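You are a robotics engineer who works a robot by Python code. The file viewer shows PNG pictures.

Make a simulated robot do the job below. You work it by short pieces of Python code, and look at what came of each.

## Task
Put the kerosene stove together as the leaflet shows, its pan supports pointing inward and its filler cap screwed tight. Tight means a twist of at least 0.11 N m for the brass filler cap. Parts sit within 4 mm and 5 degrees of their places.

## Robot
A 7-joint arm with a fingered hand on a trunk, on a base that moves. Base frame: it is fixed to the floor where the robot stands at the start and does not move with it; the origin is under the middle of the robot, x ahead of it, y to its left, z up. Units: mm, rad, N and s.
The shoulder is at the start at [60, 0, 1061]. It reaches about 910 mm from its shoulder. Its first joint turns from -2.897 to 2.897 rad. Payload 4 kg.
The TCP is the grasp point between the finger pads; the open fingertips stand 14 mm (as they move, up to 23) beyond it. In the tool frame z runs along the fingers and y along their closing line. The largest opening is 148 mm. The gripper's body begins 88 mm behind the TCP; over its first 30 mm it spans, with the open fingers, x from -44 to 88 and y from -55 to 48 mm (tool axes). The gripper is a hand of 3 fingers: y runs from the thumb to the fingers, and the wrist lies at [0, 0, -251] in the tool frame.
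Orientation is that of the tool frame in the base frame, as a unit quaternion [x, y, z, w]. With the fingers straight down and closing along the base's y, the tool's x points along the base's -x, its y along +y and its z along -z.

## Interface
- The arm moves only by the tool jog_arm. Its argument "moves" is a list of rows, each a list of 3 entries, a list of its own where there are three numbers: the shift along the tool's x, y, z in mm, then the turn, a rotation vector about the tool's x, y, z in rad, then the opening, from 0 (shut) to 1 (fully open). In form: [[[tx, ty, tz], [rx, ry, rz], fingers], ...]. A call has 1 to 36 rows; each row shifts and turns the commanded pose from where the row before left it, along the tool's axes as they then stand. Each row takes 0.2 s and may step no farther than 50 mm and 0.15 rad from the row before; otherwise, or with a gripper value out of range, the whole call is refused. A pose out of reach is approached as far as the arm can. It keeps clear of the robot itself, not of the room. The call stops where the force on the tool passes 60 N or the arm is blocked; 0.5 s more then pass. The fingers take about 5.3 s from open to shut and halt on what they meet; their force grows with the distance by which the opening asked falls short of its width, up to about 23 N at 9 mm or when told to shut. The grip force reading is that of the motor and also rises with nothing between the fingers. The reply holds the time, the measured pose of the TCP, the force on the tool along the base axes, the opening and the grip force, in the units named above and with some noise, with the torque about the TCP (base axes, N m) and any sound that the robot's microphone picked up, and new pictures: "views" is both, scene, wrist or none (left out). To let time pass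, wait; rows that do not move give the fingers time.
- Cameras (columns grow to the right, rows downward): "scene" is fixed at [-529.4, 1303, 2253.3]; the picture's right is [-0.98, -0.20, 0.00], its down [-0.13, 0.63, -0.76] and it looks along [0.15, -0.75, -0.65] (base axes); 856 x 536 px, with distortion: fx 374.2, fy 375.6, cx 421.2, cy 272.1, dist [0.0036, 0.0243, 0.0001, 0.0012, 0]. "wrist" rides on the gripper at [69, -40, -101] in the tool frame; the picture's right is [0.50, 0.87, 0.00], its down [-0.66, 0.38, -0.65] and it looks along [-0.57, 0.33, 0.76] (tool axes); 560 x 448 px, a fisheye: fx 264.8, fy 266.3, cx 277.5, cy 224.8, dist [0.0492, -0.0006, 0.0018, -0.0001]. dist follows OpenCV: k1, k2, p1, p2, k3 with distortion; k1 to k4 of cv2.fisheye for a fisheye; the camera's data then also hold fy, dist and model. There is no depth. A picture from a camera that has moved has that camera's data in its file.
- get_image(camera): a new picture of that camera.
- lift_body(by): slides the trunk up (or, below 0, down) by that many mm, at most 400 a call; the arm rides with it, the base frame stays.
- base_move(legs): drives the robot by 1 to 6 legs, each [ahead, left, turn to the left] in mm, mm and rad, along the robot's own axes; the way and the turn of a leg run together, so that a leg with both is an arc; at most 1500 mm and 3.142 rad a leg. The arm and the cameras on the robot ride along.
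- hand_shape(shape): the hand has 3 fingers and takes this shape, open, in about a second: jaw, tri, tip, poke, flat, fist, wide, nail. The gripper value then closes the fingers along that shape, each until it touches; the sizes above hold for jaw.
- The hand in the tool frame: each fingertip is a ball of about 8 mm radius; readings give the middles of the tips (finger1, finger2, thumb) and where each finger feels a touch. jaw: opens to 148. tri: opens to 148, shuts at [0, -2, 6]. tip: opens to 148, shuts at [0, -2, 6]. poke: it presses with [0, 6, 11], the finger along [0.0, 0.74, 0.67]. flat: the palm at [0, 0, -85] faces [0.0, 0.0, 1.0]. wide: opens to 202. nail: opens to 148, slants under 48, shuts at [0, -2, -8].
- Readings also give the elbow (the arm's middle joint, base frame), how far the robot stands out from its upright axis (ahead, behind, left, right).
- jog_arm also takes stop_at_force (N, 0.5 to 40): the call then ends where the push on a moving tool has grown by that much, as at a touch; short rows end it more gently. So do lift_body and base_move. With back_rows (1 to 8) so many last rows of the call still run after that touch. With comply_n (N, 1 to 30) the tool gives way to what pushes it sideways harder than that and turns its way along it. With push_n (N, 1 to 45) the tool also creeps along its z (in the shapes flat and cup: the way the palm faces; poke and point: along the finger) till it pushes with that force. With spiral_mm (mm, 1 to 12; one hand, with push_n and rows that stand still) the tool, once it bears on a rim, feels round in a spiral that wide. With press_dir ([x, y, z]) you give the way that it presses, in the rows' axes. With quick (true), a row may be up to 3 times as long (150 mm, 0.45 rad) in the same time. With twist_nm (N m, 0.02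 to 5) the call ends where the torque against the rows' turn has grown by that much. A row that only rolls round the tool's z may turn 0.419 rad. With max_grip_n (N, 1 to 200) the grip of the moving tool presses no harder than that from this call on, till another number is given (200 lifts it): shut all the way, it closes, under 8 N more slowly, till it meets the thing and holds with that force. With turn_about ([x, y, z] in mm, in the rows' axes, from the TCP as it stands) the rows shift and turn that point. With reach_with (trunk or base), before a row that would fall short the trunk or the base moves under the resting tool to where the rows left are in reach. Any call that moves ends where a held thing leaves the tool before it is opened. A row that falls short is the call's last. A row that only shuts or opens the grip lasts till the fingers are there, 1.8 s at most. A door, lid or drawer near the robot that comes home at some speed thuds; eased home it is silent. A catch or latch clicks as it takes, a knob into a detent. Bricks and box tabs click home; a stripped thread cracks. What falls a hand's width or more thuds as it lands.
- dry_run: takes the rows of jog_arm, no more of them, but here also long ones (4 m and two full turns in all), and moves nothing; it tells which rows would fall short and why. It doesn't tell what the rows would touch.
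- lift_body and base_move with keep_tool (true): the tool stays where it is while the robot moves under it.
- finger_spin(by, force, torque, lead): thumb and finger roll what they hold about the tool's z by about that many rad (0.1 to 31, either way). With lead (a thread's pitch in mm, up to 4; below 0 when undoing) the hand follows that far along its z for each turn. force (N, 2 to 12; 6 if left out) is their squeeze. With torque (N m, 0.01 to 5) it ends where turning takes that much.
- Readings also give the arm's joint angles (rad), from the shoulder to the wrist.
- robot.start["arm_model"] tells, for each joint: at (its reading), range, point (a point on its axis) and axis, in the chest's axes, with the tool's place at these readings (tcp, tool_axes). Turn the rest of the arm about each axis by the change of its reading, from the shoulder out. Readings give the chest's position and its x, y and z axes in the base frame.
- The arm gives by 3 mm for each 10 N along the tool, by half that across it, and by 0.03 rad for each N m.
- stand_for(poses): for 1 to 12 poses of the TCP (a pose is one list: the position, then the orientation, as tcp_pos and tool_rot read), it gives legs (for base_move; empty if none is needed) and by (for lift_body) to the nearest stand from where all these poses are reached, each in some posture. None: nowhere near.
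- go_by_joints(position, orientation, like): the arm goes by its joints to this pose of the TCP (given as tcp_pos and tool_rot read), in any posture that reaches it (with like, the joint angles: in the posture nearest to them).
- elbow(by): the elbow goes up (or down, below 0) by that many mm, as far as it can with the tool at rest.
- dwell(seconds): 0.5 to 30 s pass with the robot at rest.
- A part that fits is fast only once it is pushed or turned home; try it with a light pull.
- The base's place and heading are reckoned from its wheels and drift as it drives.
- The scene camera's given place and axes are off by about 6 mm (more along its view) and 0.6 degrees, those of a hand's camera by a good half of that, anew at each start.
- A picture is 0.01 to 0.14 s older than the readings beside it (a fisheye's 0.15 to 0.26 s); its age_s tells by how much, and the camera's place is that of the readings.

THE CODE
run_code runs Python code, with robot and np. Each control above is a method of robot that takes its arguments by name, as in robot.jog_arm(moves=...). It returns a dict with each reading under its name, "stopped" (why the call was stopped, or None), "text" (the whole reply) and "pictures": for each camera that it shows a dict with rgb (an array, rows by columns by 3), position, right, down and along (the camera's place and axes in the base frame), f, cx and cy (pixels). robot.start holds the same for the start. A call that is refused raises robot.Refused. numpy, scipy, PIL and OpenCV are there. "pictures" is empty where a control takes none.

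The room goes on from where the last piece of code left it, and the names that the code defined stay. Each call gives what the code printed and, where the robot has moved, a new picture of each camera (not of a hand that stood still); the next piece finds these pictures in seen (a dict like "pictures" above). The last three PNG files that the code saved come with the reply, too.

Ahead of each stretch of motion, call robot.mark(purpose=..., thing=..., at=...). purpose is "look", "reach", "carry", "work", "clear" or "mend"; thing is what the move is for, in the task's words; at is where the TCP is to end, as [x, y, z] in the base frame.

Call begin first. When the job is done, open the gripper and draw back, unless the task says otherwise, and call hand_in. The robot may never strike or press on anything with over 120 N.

Request:
begin()

```text
The code runs in /workdir/runs/start0.
t: 0.0
tcp_pos: [226.3, -246.6, 1080.5]
tool_rot: [0.001, 1.0, 0.0, 0.0]
force: [-1.2, 0.1, -0.1]
ft_torque: [-0.02, -0.01, 0.0]
finger_gap: 148.1
grip_force: 0.1
shape: jaw
fingertips: [[71.4, 41.1, 5.5], [-71.3, 41.3, 6.3], [0.3, -81.7, 6.4]]
joint angles: [0.471, -0.192, -0.442, 2.065, -0.086, 1.251, -2.449]
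elbow: [25.4, -0.3, 1397.5]
trunk travel left (down, up): [-496.0, 94.0]
robot x, y, heading: [0.0, 1.9, -0.003]
stands out: [308.0, 285.0, 326.0, 337.0]
chest position: [0.8, 0.6, 1060.7]
chest axes: [[1.0, 0.0, 0.0], [0.0, 1.0, 0.0], [0.0, 0.0, 1.0]]
at 0 s; pictures: scene, wrist
```

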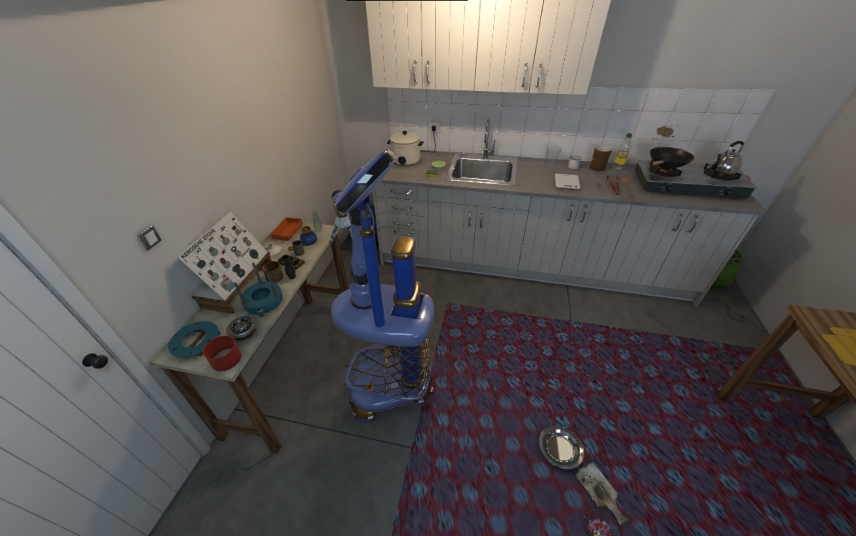

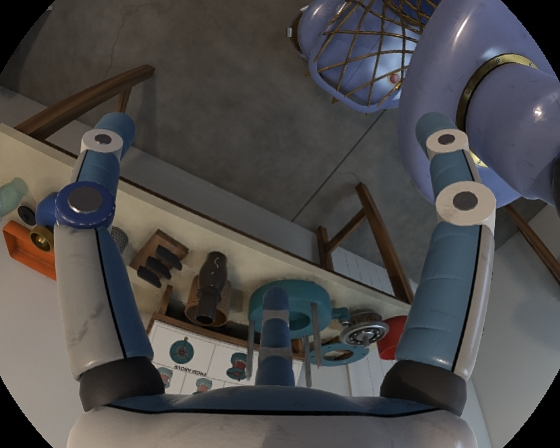

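```python
from PIL import Image
import cv2
print(robot.start.keys())
for k,v in robot.start.items():
    if k!='pictures': print(k, v)
for c,p in robot.start['pictures'].items():
    print(c,{k:v for k,v in p.items() if k!='rgb'})
def crop(p,box,s,name):
    im=Image.fromarray(p['rgb'] if isinstance(p,dict) else p).crop(box)
    im=im.resize((int(im.width*s),int(im.height*s)),Image.LANCZOS); im.save(name)
P0=robot.start['pictures']
crop(P0['scene'],(140,190,360,400),5,'a.png')
im=Image.fromarray(P0['wrist']['rgb']).rotate(180).resize((1400,1120),Image.LANCZOS); im.save('b.png')
```

```text
dict_keys(['stopped', 'text', 't', 'tcp_pos', 'tool_rot', 'force', 'ft_torque', 'finger_gap', 'grip_force', 'shape', 'fingertips', 'joint angles', 'elbow', 'trunk travel left (down, up)', 'robot x, y, heading', 'stands out', 'chest position', 'chest axes', 'pictures', 'arm_model'])
stopped None
text t: 0.0
tcp_pos: [226.3, -246.6, 1080.5]
tool_rot: [0.001, 1.0, 0.0, 0.0]
force: [-1.2, 0.1, -0.1]
ft_torque: [-0.02, -0.01, 0.0]
finger_gap: 148.1
grip_force: 0.1
shape: jaw
fingertips: [[71.4, 41.1, 5.5], [-71.3, 41.3, 6.3], [0.3, -81.7, 6.4]]
joint angles: [0.471, -0.192, -0.442, 2.065, -0.086, 1.251, -2.449]
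elbow: [25.4, -0.3, 1397.5]
trunk travel left (down, up): [-496.0, 94.0]
robot x, y, heading: [0.0, 1.9, -0.003]
stands out: [308.0, 285.0, 326.0, 337.0]
chest position: [0.8, 0.6, 1060.7]
chest axes: [[1.0, 0.0, 0.0], [0.0, 1.0, 0.0], [0.0, 0.0, 1.0]]
t 0.0
tcp_pos [226.3, -246.6, 1080.5]
tool_rot [0.001, 1.0, 0.0, 0.0]
force [-1.2, 0.1, -0.1]
ft_torque [-0.02, -0.01, 0.0]
finger_gap 148.1
grip_force 0.1
shape jaw
fingertips [[71.4, 41.1, 5.5], [-71.3, 41.3, 6.3], [0.3, -81.7, 6.4]]
joint angles [0.471, -0.192, -0.442, 2.065, -0.086, 1.251, -2.449]
elbow [25.4, -0.3, 1397.5]
trunk travel left (down, up) [-496.0, 94.0]
robot x, y, heading [0.0, 1.9, -0.003]
stands out [308.0, 285.0, 326.0, 337.0]
chest position [0.8, 0.6, 1060.7]
chest axes [[1.0, 0.0, 0.0], [0.0, 1.0, 0.0], [0.0, 0.0, 1.0]]
arm_model {'at': [0.47141, -0.19181, -0.44122, 2.06525, -0.08604, 1.25123, -2.44922], 'range': [[-2.86234, 2.86234], [-1.46608, 2.05949], [-2.56563, 2.56563], [0.03491, 2.56563], [-2.86234, 2.86234], [-2.00713, 2.00713], [-3.00197, 3.00197]], 'point': [[60.0, 0.0, -161.7], [60.0, 0.0, 0.2], [42.9, 8.7, 99.3], [24.6, 0.5, 336.9], [92.2, -85.9, 338.9], [225.5, -246.6, 269.9], [225.5, -246.6, 199.9]], 'axis': [[0.0, 0.0, -1.0], [0.4541, 0.891, 0.0], [-0.1699, 0.0866, 0.9817], [0.7841, 0.6153, 0.0814], [0.6061, -0.7308, -0.3141], [0.7697, 0.6384, -0.0002], [-0.0001, -0.0001, -1.0]], 'slides': [False, False, False, False, False, False, False], 'tcp': [225.5, -246.6, 19.2], 'tool_axes': [[-1.0, 0.0, 0.0001], [0.0, 1.0, -0.0001], [-0.0001, -0.0001, -1.0]]}
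scene {'position': array([-529.4, 1303. , 2253.3]), 'right': array([-0.9798, -0.1998,  0.    ]), 'down': array([-0.129 ,  0.6328, -0.7635]), 'along': array([ 0.1526, -0.7481, -0.6458]), 'f': 374.2, 'cx': 421.2, 'cy': 272.1, 'fy': 375.6, 'dist': array([0.0036, 0.0243, 0.0001, 0.0012, 0.    ]), 'model': 'radial', 'age_s': 0.097}
wrist {'position': array([ 156. , -286.5, 1179.6]), 'right': array([-0.4991,  0.8665,  0.0009]), 'down': array([0.656 , 0.3772, 0.6537]), 'along': array([ 0.5662,  0.3269, -0.7567]), 'f': 264.8, 'cx': 277.5, 'cy': 224.8, 'fy': 266.3, 'dist': array([ 0.0492, -0.0006,  0.0018, -0.0001]), 'model': 'fisheye', 'age_s': 0.234}
at 0 s; pictures: a.png, b.png
```

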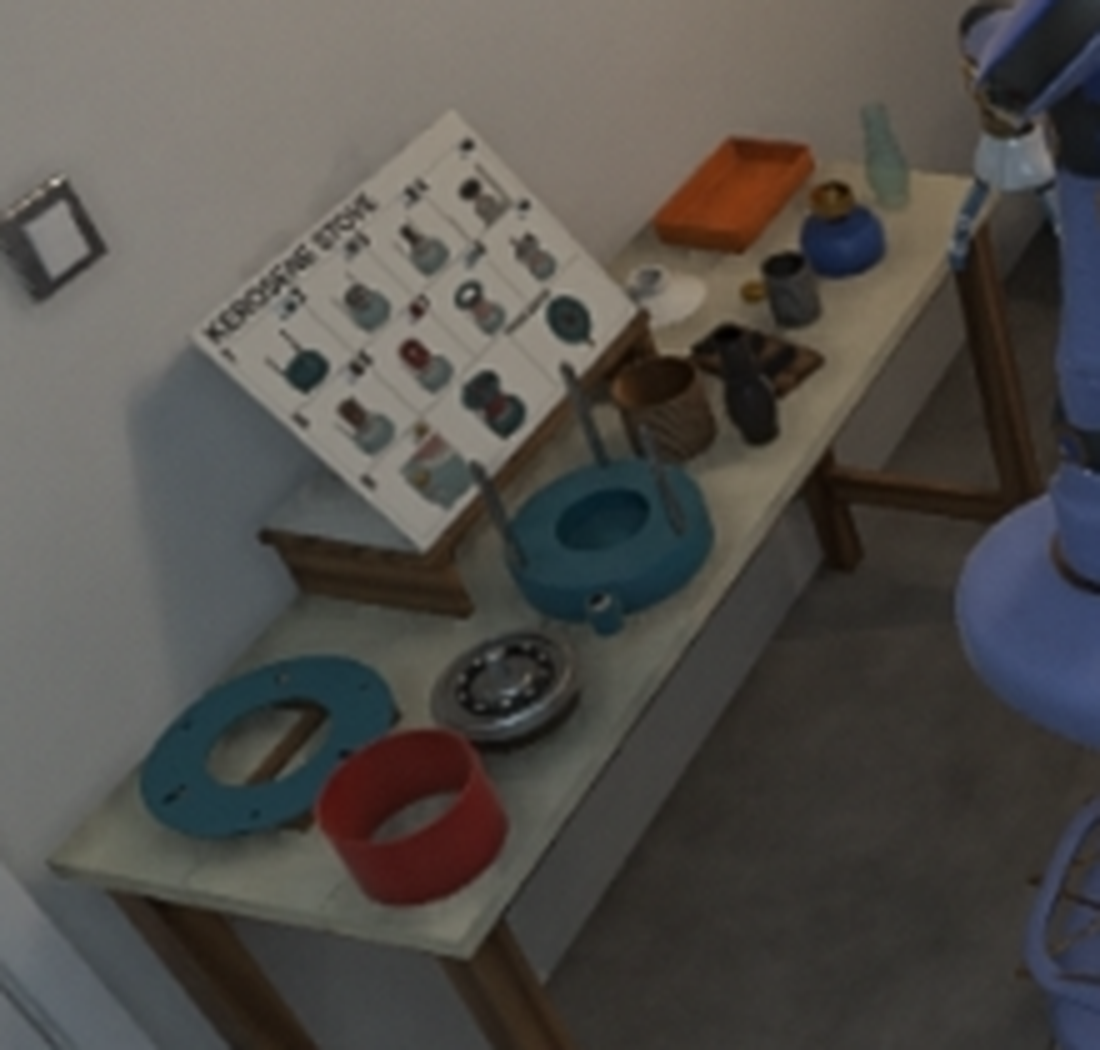

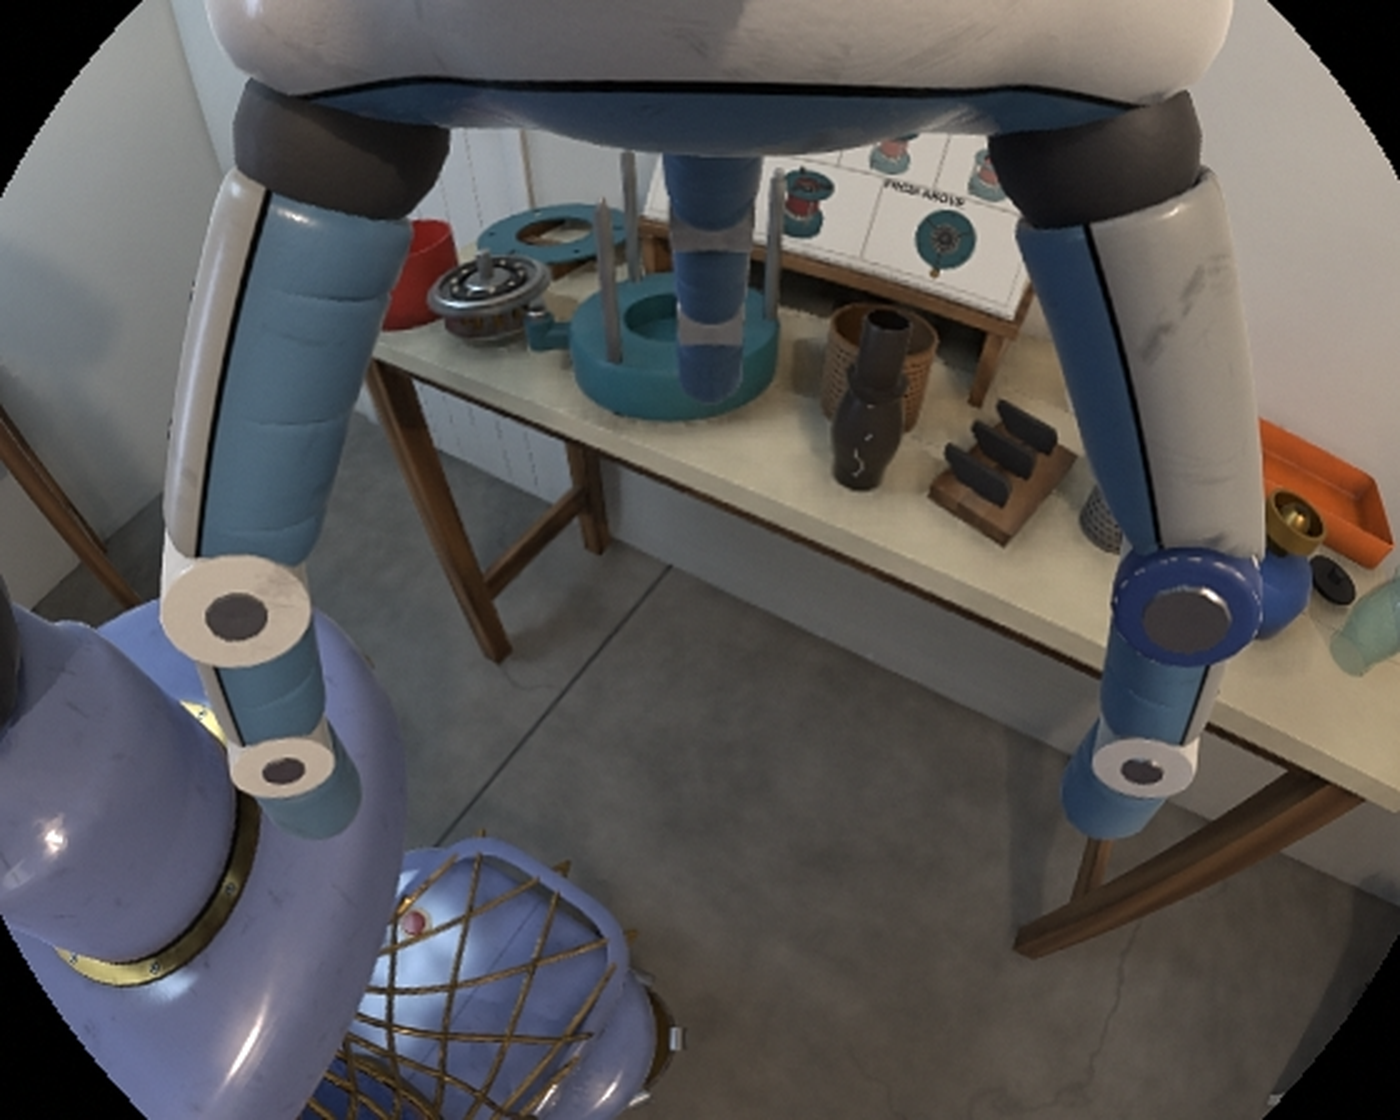

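```python
from scipy.spatial.transform import Rotation as Rot
def camR(p): return np.array([p['right'],p['down'],p['along']]).T
def Kmat(p): return np.array([[p['f'],0,p['cx']],[0,p['fy'],p['cy']],[0,0,1.]])
def ray(p,uv):
    uv=np.array(uv,float).reshape(-1,2)
    if p['model']=='fisheye':
        x=(uv[:,0]-p['cx'])/p['f']; y=(uv[:,1]-p['cy'])/p['fy']; td=np.hypot(x,y); th=td.copy(); k=p['dist']
        for _ in range(20):
            f=th*(1+k[0]*th**2+k[1]*th**4+k[2]*th**6+k[3]*th**8)-td
            th-=f/(1+3*k[0]*th**2+5*k[1]*th**4+7*k[2]*th**6+9*k[3]*th**8)
        s=np.sin(th)/np.maximum(td,1e-9)
        d=np.c_[x*s,y*s,np.cos(th)]
    else:
        u=cv2.undistortPoints(uv.reshape(-1,1,2),Kmat(p),np.array(p['dist'],float)).reshape(-1,2)
        d=np.c_[u,np.ones(len(u))]
    d=d@camR(p).T
    return d/np.linalg.norm(d,axis=1)[:,None]
def proj(p,X):
    X=np.array(X,float).reshape(-1,3); c=(X-p['position'])@camR(p)
    if p['model']=='fisheye':
        r=np.hypot(c[:,0],c[:,1]); th=np.arctan2(r,c[:,2]); k=p['dist']
        td=th*(1+k[0]*th**2+k[1]*th**4+k[2]*th**6+k[3]*th**8); s=td/np.maximum(r,1e-9)
        return np.c_[p['f']*c[:,0]*s+p['cx'],p['fy']*c[:,1]*s+p['cy']]
    return cv2.projectPoints(c,np.zeros(3),np.zeros(3),Kmat(p),np.array(p['dist'],float))[0].reshape(-1,2)
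def onz(p,uv,z):
    d=ray(p,uv); t=(z-p['position'][2])/d[:,2]; return (p['position']+d*t[:,None]).squeeze()
def tri(*obs):
    A=np.zeros((3,3));b=np.zeros(3)
    for p,uv in obs:
        d=ray(p,uv)[0]; M=np.eye(3)-np.outer(d,d); A+=M; b+=M@p['position']
    X=np.linalg.solve(A,b)
    return X.round(1),[ (proj(p,X)[0]-uv).round(1) for p,uv in obs]
def avg(cam,n=8):
    ps=[robot.get_image(camera=cam)['pictures'][cam] for _ in range(n)]
    p=dict(ps[-1]); p['rgb']=np.mean([q['rgb'].astype(float) for q in ps],0).round().astype(np.uint8)
    for k in('position','right','down','along'): p[k]=np.mean([q[k] for q in ps],0)
    return p
np.set_printoptions(suppress=True,precision=3,linewidth=150)
S0=avg('scene',12); W0=avg('wrist',6)
def sa(x,y): return (140+(x+.5)/5-.5,190+(y+.5)/5-.5)
def wb(x,y): return (559-((x+.5)/2.5-.5),447-((y+.5)/2.5-.5))
for n,s,w in [('neck',(600,598),(537,314)),('post front',(645,422),(603,198)),('post left',(476,462),(628,150)),('post right',(566,364),(780,170)),('vase top',(728,333),(886,320)),('table corner',(470,945),(374,340)),('lamp top',(832,192),(1295,515)),('leaf br',(640,312),(1015,320)),('leaf bl',(423,551),(642,217)),('block corner',(822,355),(1005,535)),('knob',(503,665),(484,255))]:
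    print(n,tri((S0,sa(*s)),(W0,wb(*w))))
crop(S0,(170,205,280,305),10,'a.png')
crop(S0,(240,200,350,300),10,'b.png')
crop(S0,(145,270,295,390),8,'c.png')
```

```text
neck (array([565.2, 143.1, 866.6]), [array([-1.4, -1.4]), array([ 1.9, -3.5])])
post front (array([ 536.6,   24. , 1009.5]), [array([-0.9, -1.3]), array([ 2.2, -3.8])])
post left (array([ 680. ,  104.6, 1001.3]), [array([-1. , -1.6]), array([ 2. , -3.3])])
post right (array([ 672.8,  -54.7, 1005.3]), [array([-0.8, -1.8]), array([ 2.8, -4. ])])
vase top (array([ 566.3, -191. ,  954.6]), [array([-0.5, -0.9]), array([ 2. , -2.7])])
table corner (array([558.6, 473.3, 748.6]), [array([-4.4, -2.9]), array([ 3.3, -6.3])])
lamp top (array([ 599.7, -526.8,  917.6]), [array([-0. , -0.2]), array([ 0.6, -0.4])])
leaf br (array([ 733.6, -269.9,  904.5]), [array([-0.6, -1.4]), array([ 2.6, -2.9])])
leaf bl (array([752.1, 144.2, 900.6]), [array([-1.1, -1.6]), array([ 1.8, -3. ])])
block corner (array([ 543. , -321.7,  826.3]), [array([-0.8, -1. ]), array([ 2.4, -3.4])])
knob (array([603.7, 256. , 887.9]), [array([-2.6, -2.7]), array([ 3.2, -5.8])])
at 0 s; pictures: a.png, b.png, c.png
```

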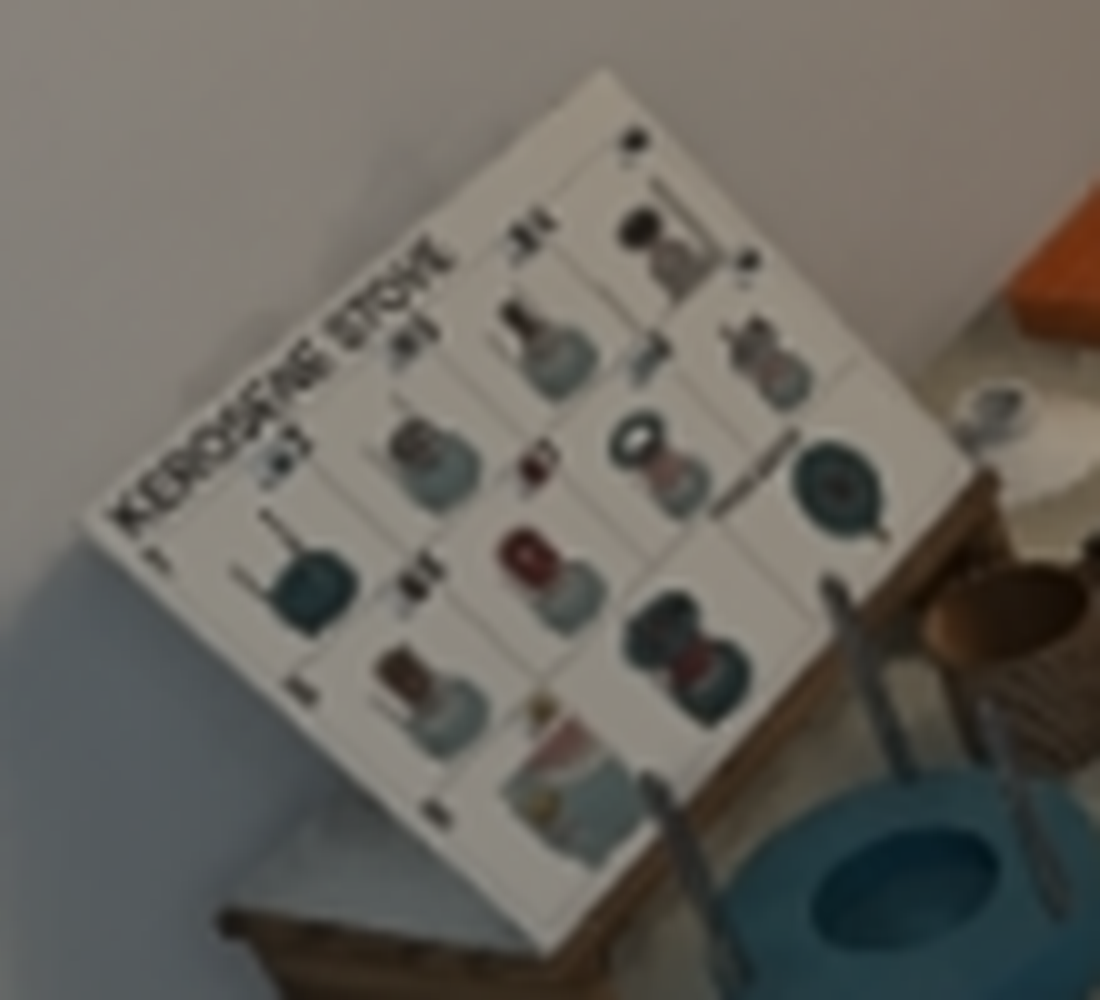

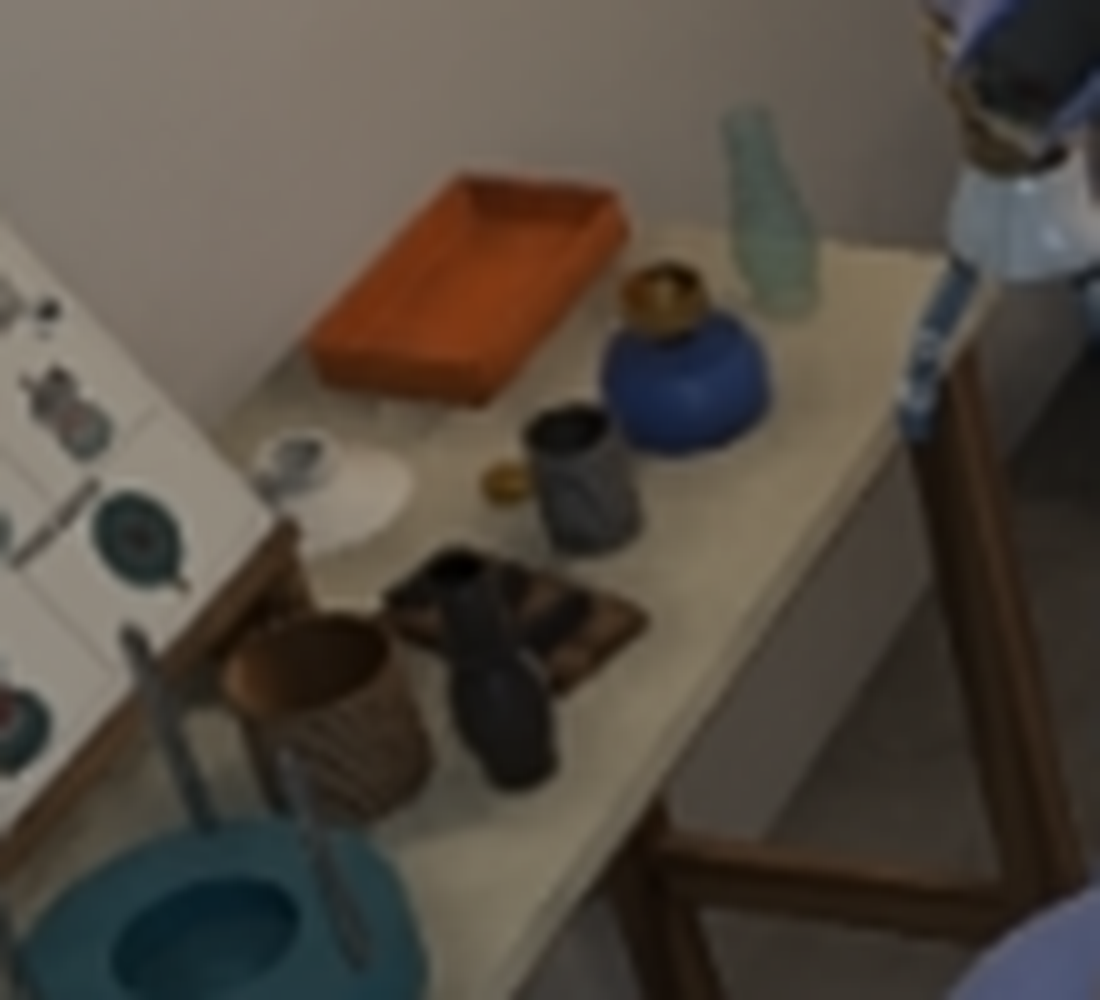

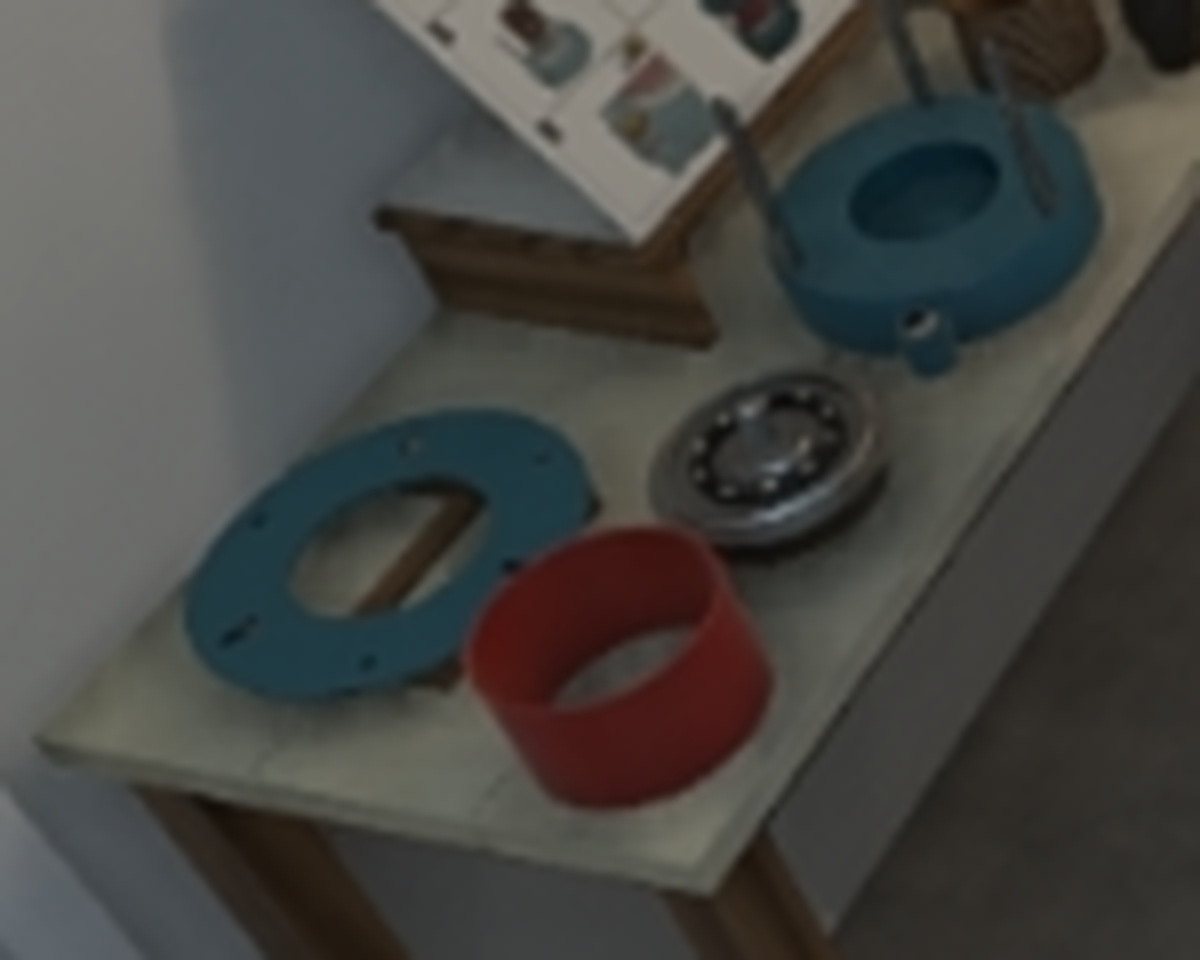

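```python
def s10(x,y,x0,y0,s=10): return (x0+(x+.5)/s-.5,y0+(y+.5)/s-.5)
bl=np.array([752,144,901.]);br=np.array([734,-270,904.]);e=(bl-br)/np.linalg.norm(bl-br)
for c,uv in((bl,s10(78,515,170,205)),(br,s10(606,66,170,205))):
    d=ray(S0,uv)[0]; t=((c-S0['position'])@e)/(d@e); print(S0['position']+t*d)
for z in (780,800):
    print(z,onz(S0,[s10(35,740,145,270,8),s10(712,875,145,270,8),s10(990,260,240,200)],z))
    print(onz(W0,[wb(378,338),wb(700,480),wb(1090,640),wb(1390,785)],z))
```

```text
[ 903.16   139.212 1147.27 ]
[ 889.371 -274.951 1152.965]
780 [[ 948.234  495.054  780.   ]
 [ 506.566  502.396  780.   ]
 [ 500.095 -788.445  780.   ]]
[[ 566.224  438.725  780.   ]
 [ 530.193  -65.942  780.   ]
 [ 531.653 -422.065  780.   ]
 [ 523.485 -741.62   780.   ]]
800 [[ 928.176  506.022  800.   ]
 [ 492.502  513.264  800.   ]
 [ 486.119 -760.053  800.   ]]
[[ 545.692  402.427  800.   ]
 [ 511.465  -76.981  800.   ]
 [ 512.851 -415.28   800.   ]
 [ 505.092 -718.841  800.   ]]
at 0 s; pictures: none, as the robot has not moved
```

```python
R0=np.diag([-1.,1,-1])
def Rz(a): return Rot.from_euler('z',a,degrees=True).as_matrix()
def Ry(a): return Rot.from_euler('y',a,degrees=True).as_matrix()
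def Rx(a): return Rot.from_euler('x',a,degrees=True).as_matrix()
def down(yaw): return Rz(yaw)@R0
st={'r':robot.start,'g':1.0}
def cur(): return np.array(st['r']['tcp_pos'],float),Rot.from_quat(st['r']['tool_rot']).as_matrix()
def plan(wps,step=45,rstep=0.13,start=None,blend=30):
    """wps: list of (pos,R or None,g or None); rounded corners, even rows"""
    p,R=start if start is not None else cur(); g=st['g']
    P=[p];Q=[R];G=[g]
    for w in wps:
        P.append(np.array(w[0],float)); Q.append(w[1] if len(w)>1 and w[1] is not None else Q[-1]); G.append(w[2] if len(w)>2 and w[2] is not None else G[-1])
    L=[max(np.linalg.norm(P[i+1]-P[i])/step,Rot.from_matrix(Q[i].T@Q[i+1]).magnitude()/rstep,1e-3) for i in range(len(wps))]
    C=np.r_[0,np.cumsum(L)]; n=max(1,int(np.ceil(C[-1])))
    def at(s):
        i=min(np.searchsorted(C,s,side='right')-1,len(L)-1); u=(s-C[i])/L[i]
        return P[i]+(P[i+1]-P[i])*u, Q[i]@Rot.from_rotvec(Rot.from_matrix(Q[i].T@Q[i+1]).as_rotvec()*u).as_matrix(), G[i+1]
    rows=[];pp,RR=p,R
    for k in range(1,n+1):
        q,S,gg=at(C[-1]*k/n)
        rows.append([(RR.T@(q-pp)).tolist(),Rot.from_matrix(RR.T@S).as_rotvec().tolist(),float(gg)]); pp,RR=q,S
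    return rows
def brief(r):
    R=Rot.from_quat(r['tool_rot']).as_matrix(); e=Rot.from_matrix(R@R0.T).as_euler('zyx',degrees=True)
    print('t',r['t'],'pos',r['tcp_pos'],'yaw/ry/rx',e.round(2),'F',r['force'],'T',r['ft_torque'],'gap',r['finger_gap'],'grip',r['grip_force'],'stop',r['stopped'])
    known={'stopped','text','t','tcp_pos','tool_rot','force','ft_torque','finger_gap','grip_force','shape','fingertips','joint angles','elbow','trunk travel left (down, up)','robot x, y, heading','stands out','chest position','chest axes','pictures'}
    print('   q',r['joint angles'],'tips',r['fingertips'],{k:v for k,v in r.items() if k not in known})
def jog(rows,**kw):
    r=robot.jog_arm(moves=rows,**kw); st['r']=r; st['g']=rows[-1][2]; brief(r); return r
def go(wps,step=45,rstep=0.13,**kw): return jog(plan(wps,step,rstep),**kw)
def do(name,**kw):
    r=getattr(robot,name)(**kw); st['r']=r; brief(r); return r
def show(p,name,s=2.5,rot=True):
    im=Image.fromarray(p['rgb']); 
    if rot: im=im.rotate(180)
    im.resize((int(im.width*s),int(im.height*s)),Image.LANCZOS).save(name)
Rl=Ry(-35)@down(-30)
tcp=np.array([545,-62,1200.])-Rl@np.array([69,-40,-101.])
rows=plan([((400,-190,1170),None),(tcp,Rl)])
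rows=plan([((400,-190,1150),Ry(-15)@down(-13)),(tcp,Rl)])
print(tcp,len(rows)); print(robot.dry_run(moves=rows)['text'])
```

```text
[ 668.263  -61.859 1163.012] 11
every row is in reach
fingertips at the last pose, as now bent (base frame): [[637.0, 10.0, 1134.0], [738.0, -61.0, 1204.0], [637.0, -132.0, 1134.0]]
at 0 s; pictures: scene, wrist
```

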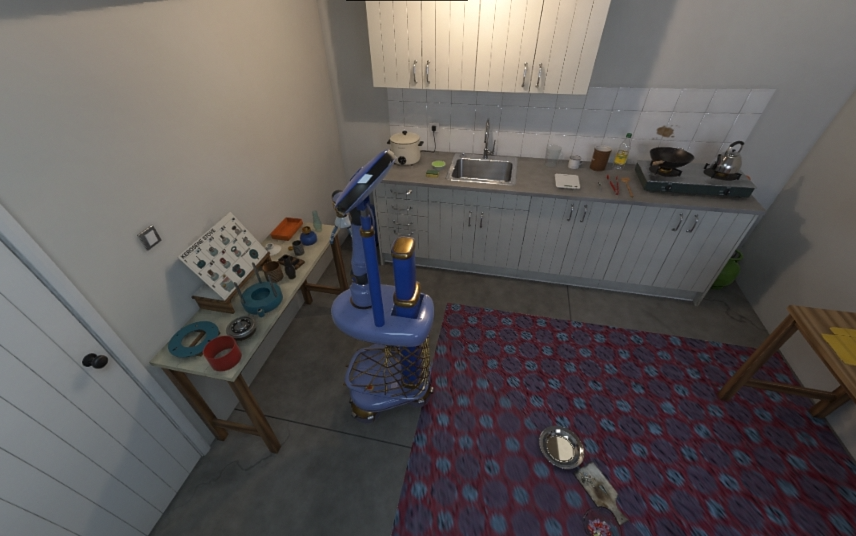

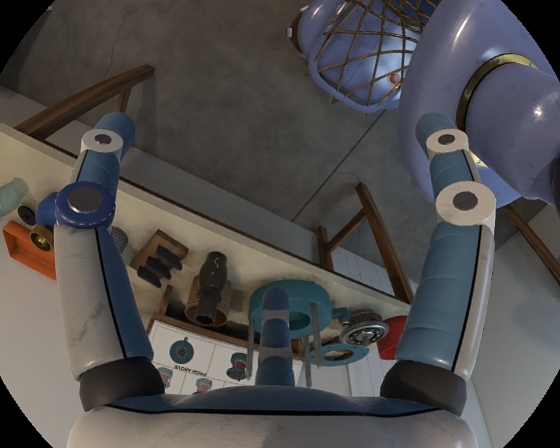

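```python
robot.mark(purpose='look',thing='leaflet',at=tcp.round().tolist())
jog(rows[:7]); W1=avg('wrist',4)
jog(rows[7:]); W2=avg('wrist',8)
show(W1,'a.png'); show(W2,'b.png')
```

```text
t 1.9 pos [506.2, -139.5, 1156.7] yaw/ry/rx [-19.28 -22.39   1.  ] F [0.4, 0.5, 0.0] T [0.02, 0.0, 0.0] gap 148.1 grip 0.1 stop None
   q [0.236, 0.052, -0.157, 1.655, 0.194, 1.084, -1.684] tips [[71.4, 41.1, 5.5], [-71.3, 41.3, 6.3], [0.3, -81.7, 6.4]] {"joints allow a turn about the tool's z of": [4.712, -1.222]}
t 3.2 pos [668.2, -61.1, 1161.6] yaw/ry/rx [-29.64 -34.93   0.03] F [0.3, -0.1, -0.5] T [0.0, 0.01, 0.02] gap 148.1 grip 0.0 stop None
   q [0.066, 0.333, -0.093, 1.353, 0.148, 0.86, -1.258] tips [[71.4, 41.1, 5.5], [-71.3, 41.3, 6.3], [0.3, -81.7, 6.4]] {"joints allow a turn about the tool's z of": [4.712, -1.92]}
at 3 s; pictures: scene, wrist, a.png, b.png
```

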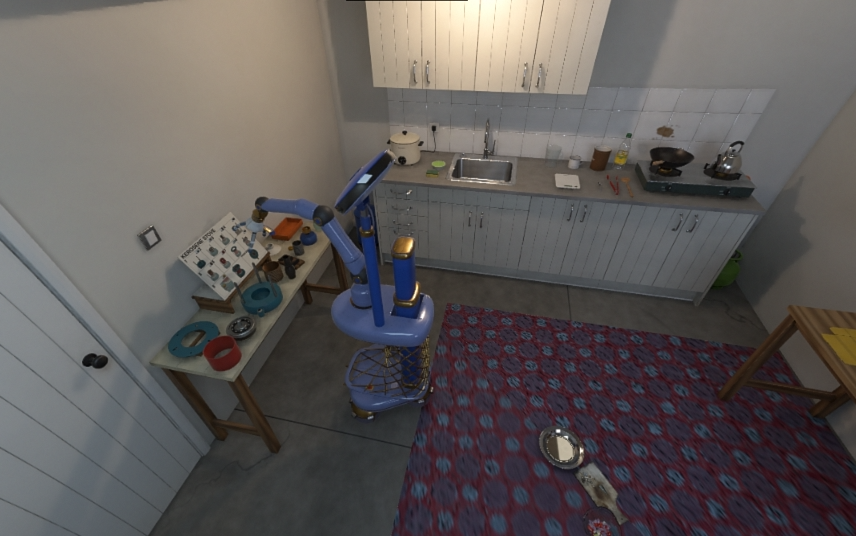

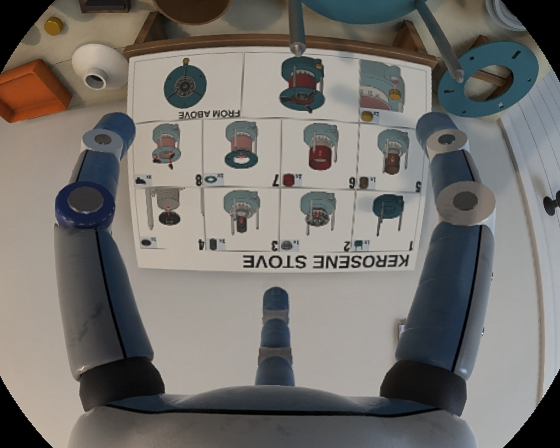

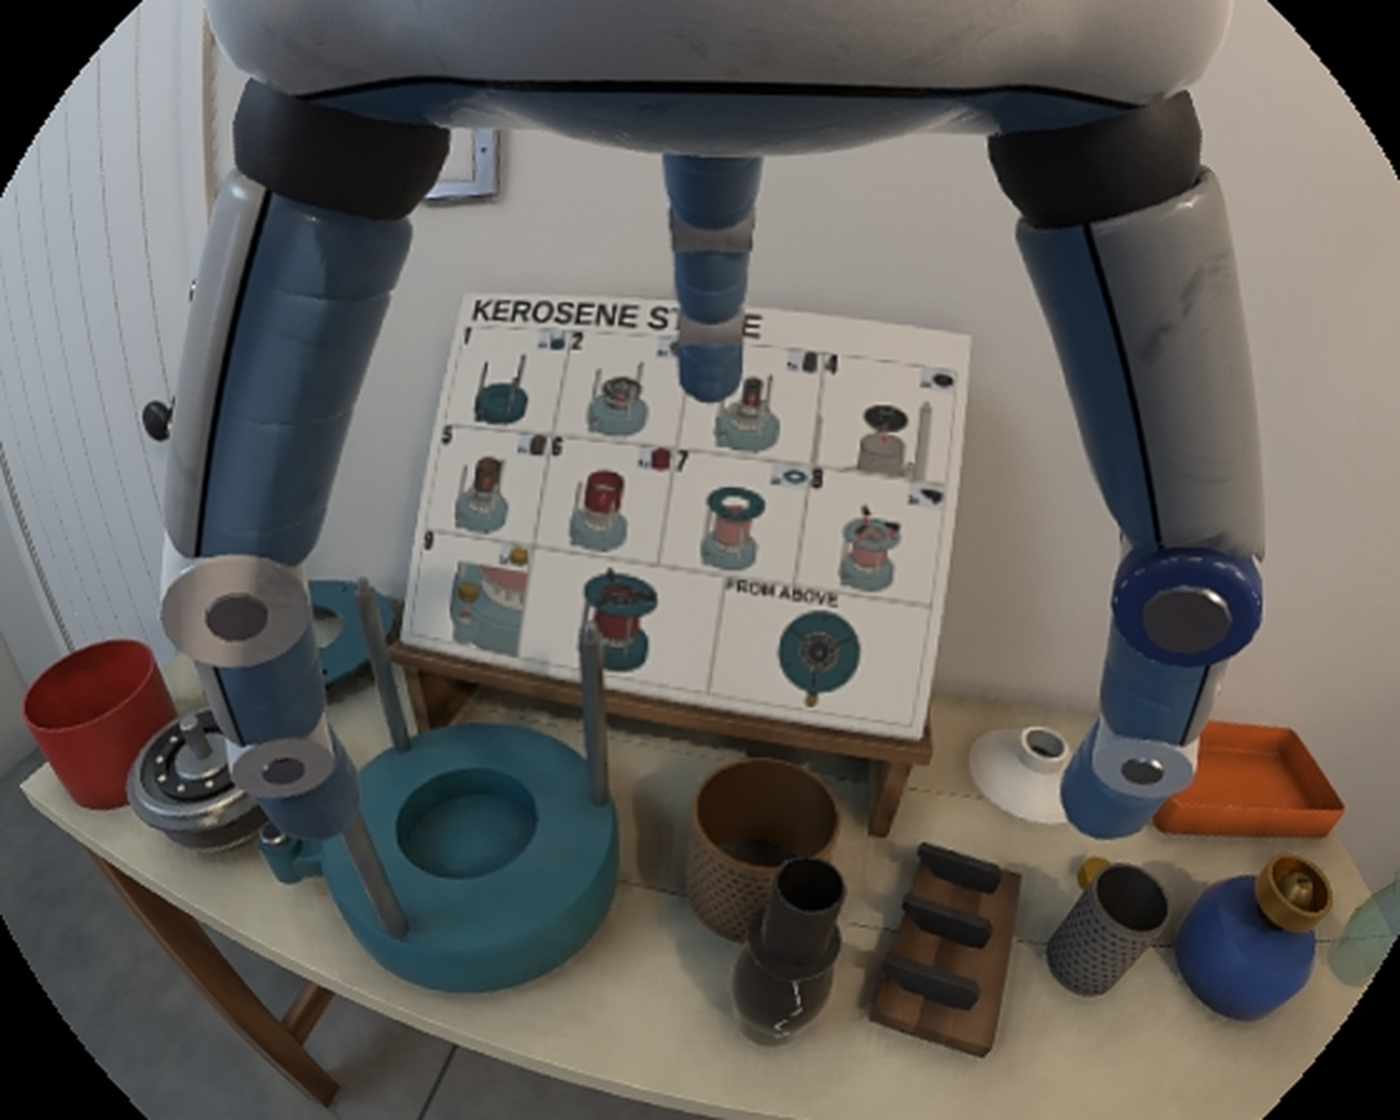

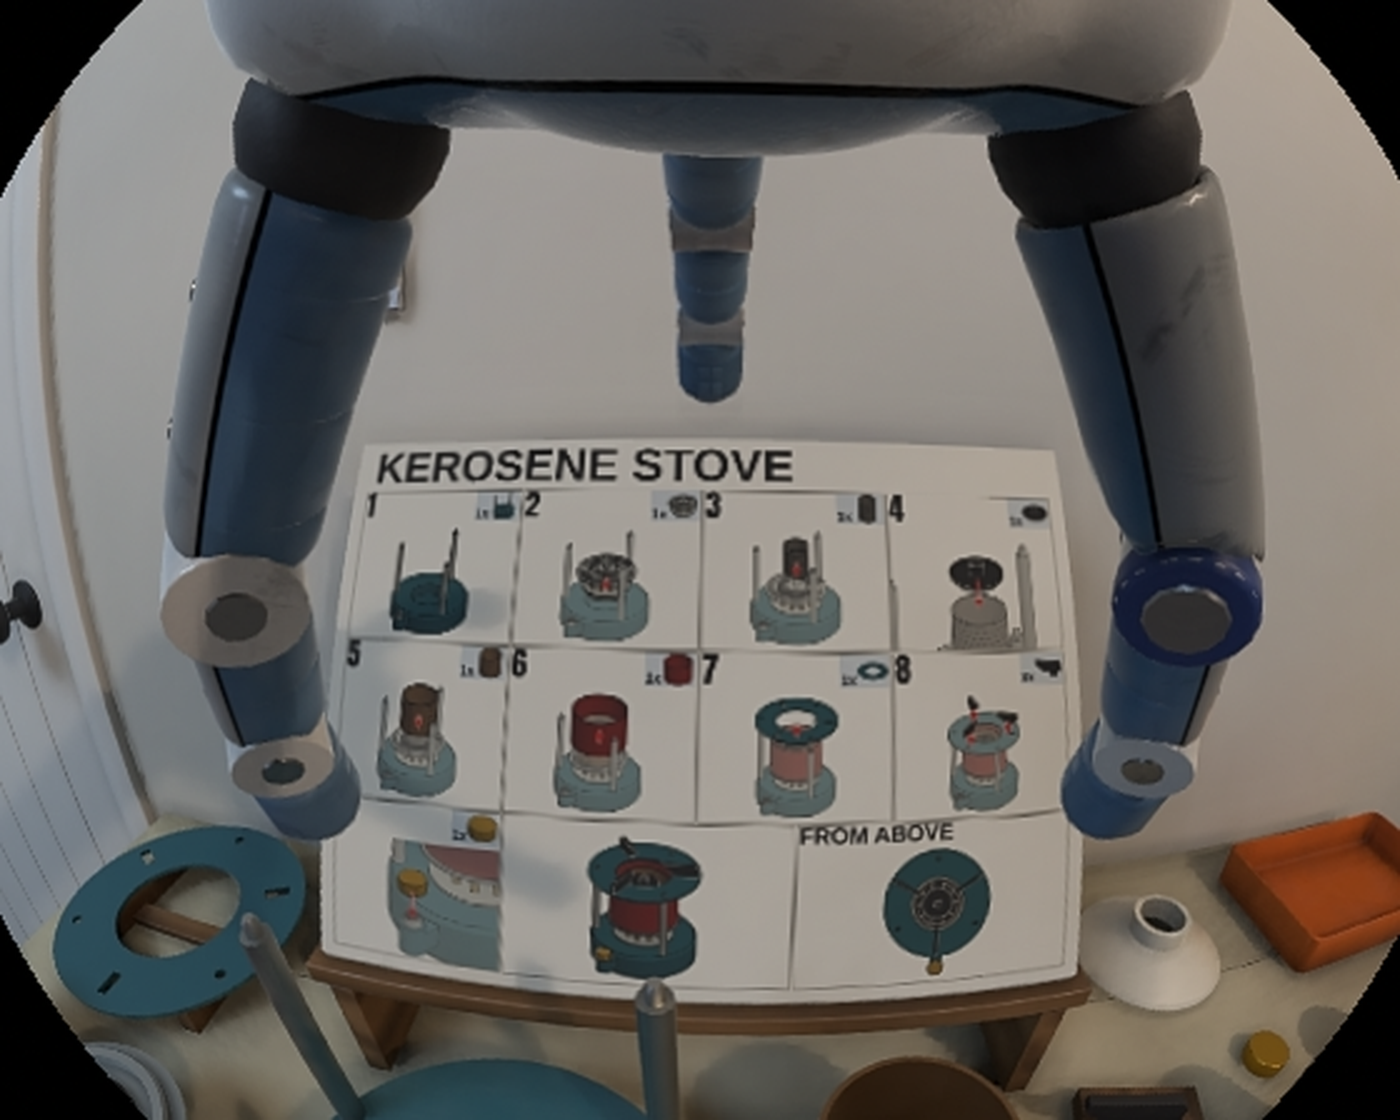

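```python
def rc(p,box,s,name,gain=1.0):
    """crop of the 180-rotated picture; box in rotated pixel coords"""
    a=np.clip(255*(p['rgb'][::-1,::-1]/255.)**(1/gain),0,255).astype(np.uint8)
    im=Image.fromarray(a).crop(box); im.resize((int(im.width*s),int(im.height*s)),Image.BICUBIC).save(name)
def U(x,y,x0=0,y0=0,s=2.5): return (559-(x0+(x+.5)/s-.5),447-(y0+(y+.5)/s-.5))
rc(W2,(275,190,435,400),7,'a.png',1.3); rc(W2,(130,190,290,400),7,'b.png',1.3); rc(W1,(330,320,480,430),9,'c.png',1.5)
```

```text
at 3 s; pictures: a.png, b.png, c.png
```

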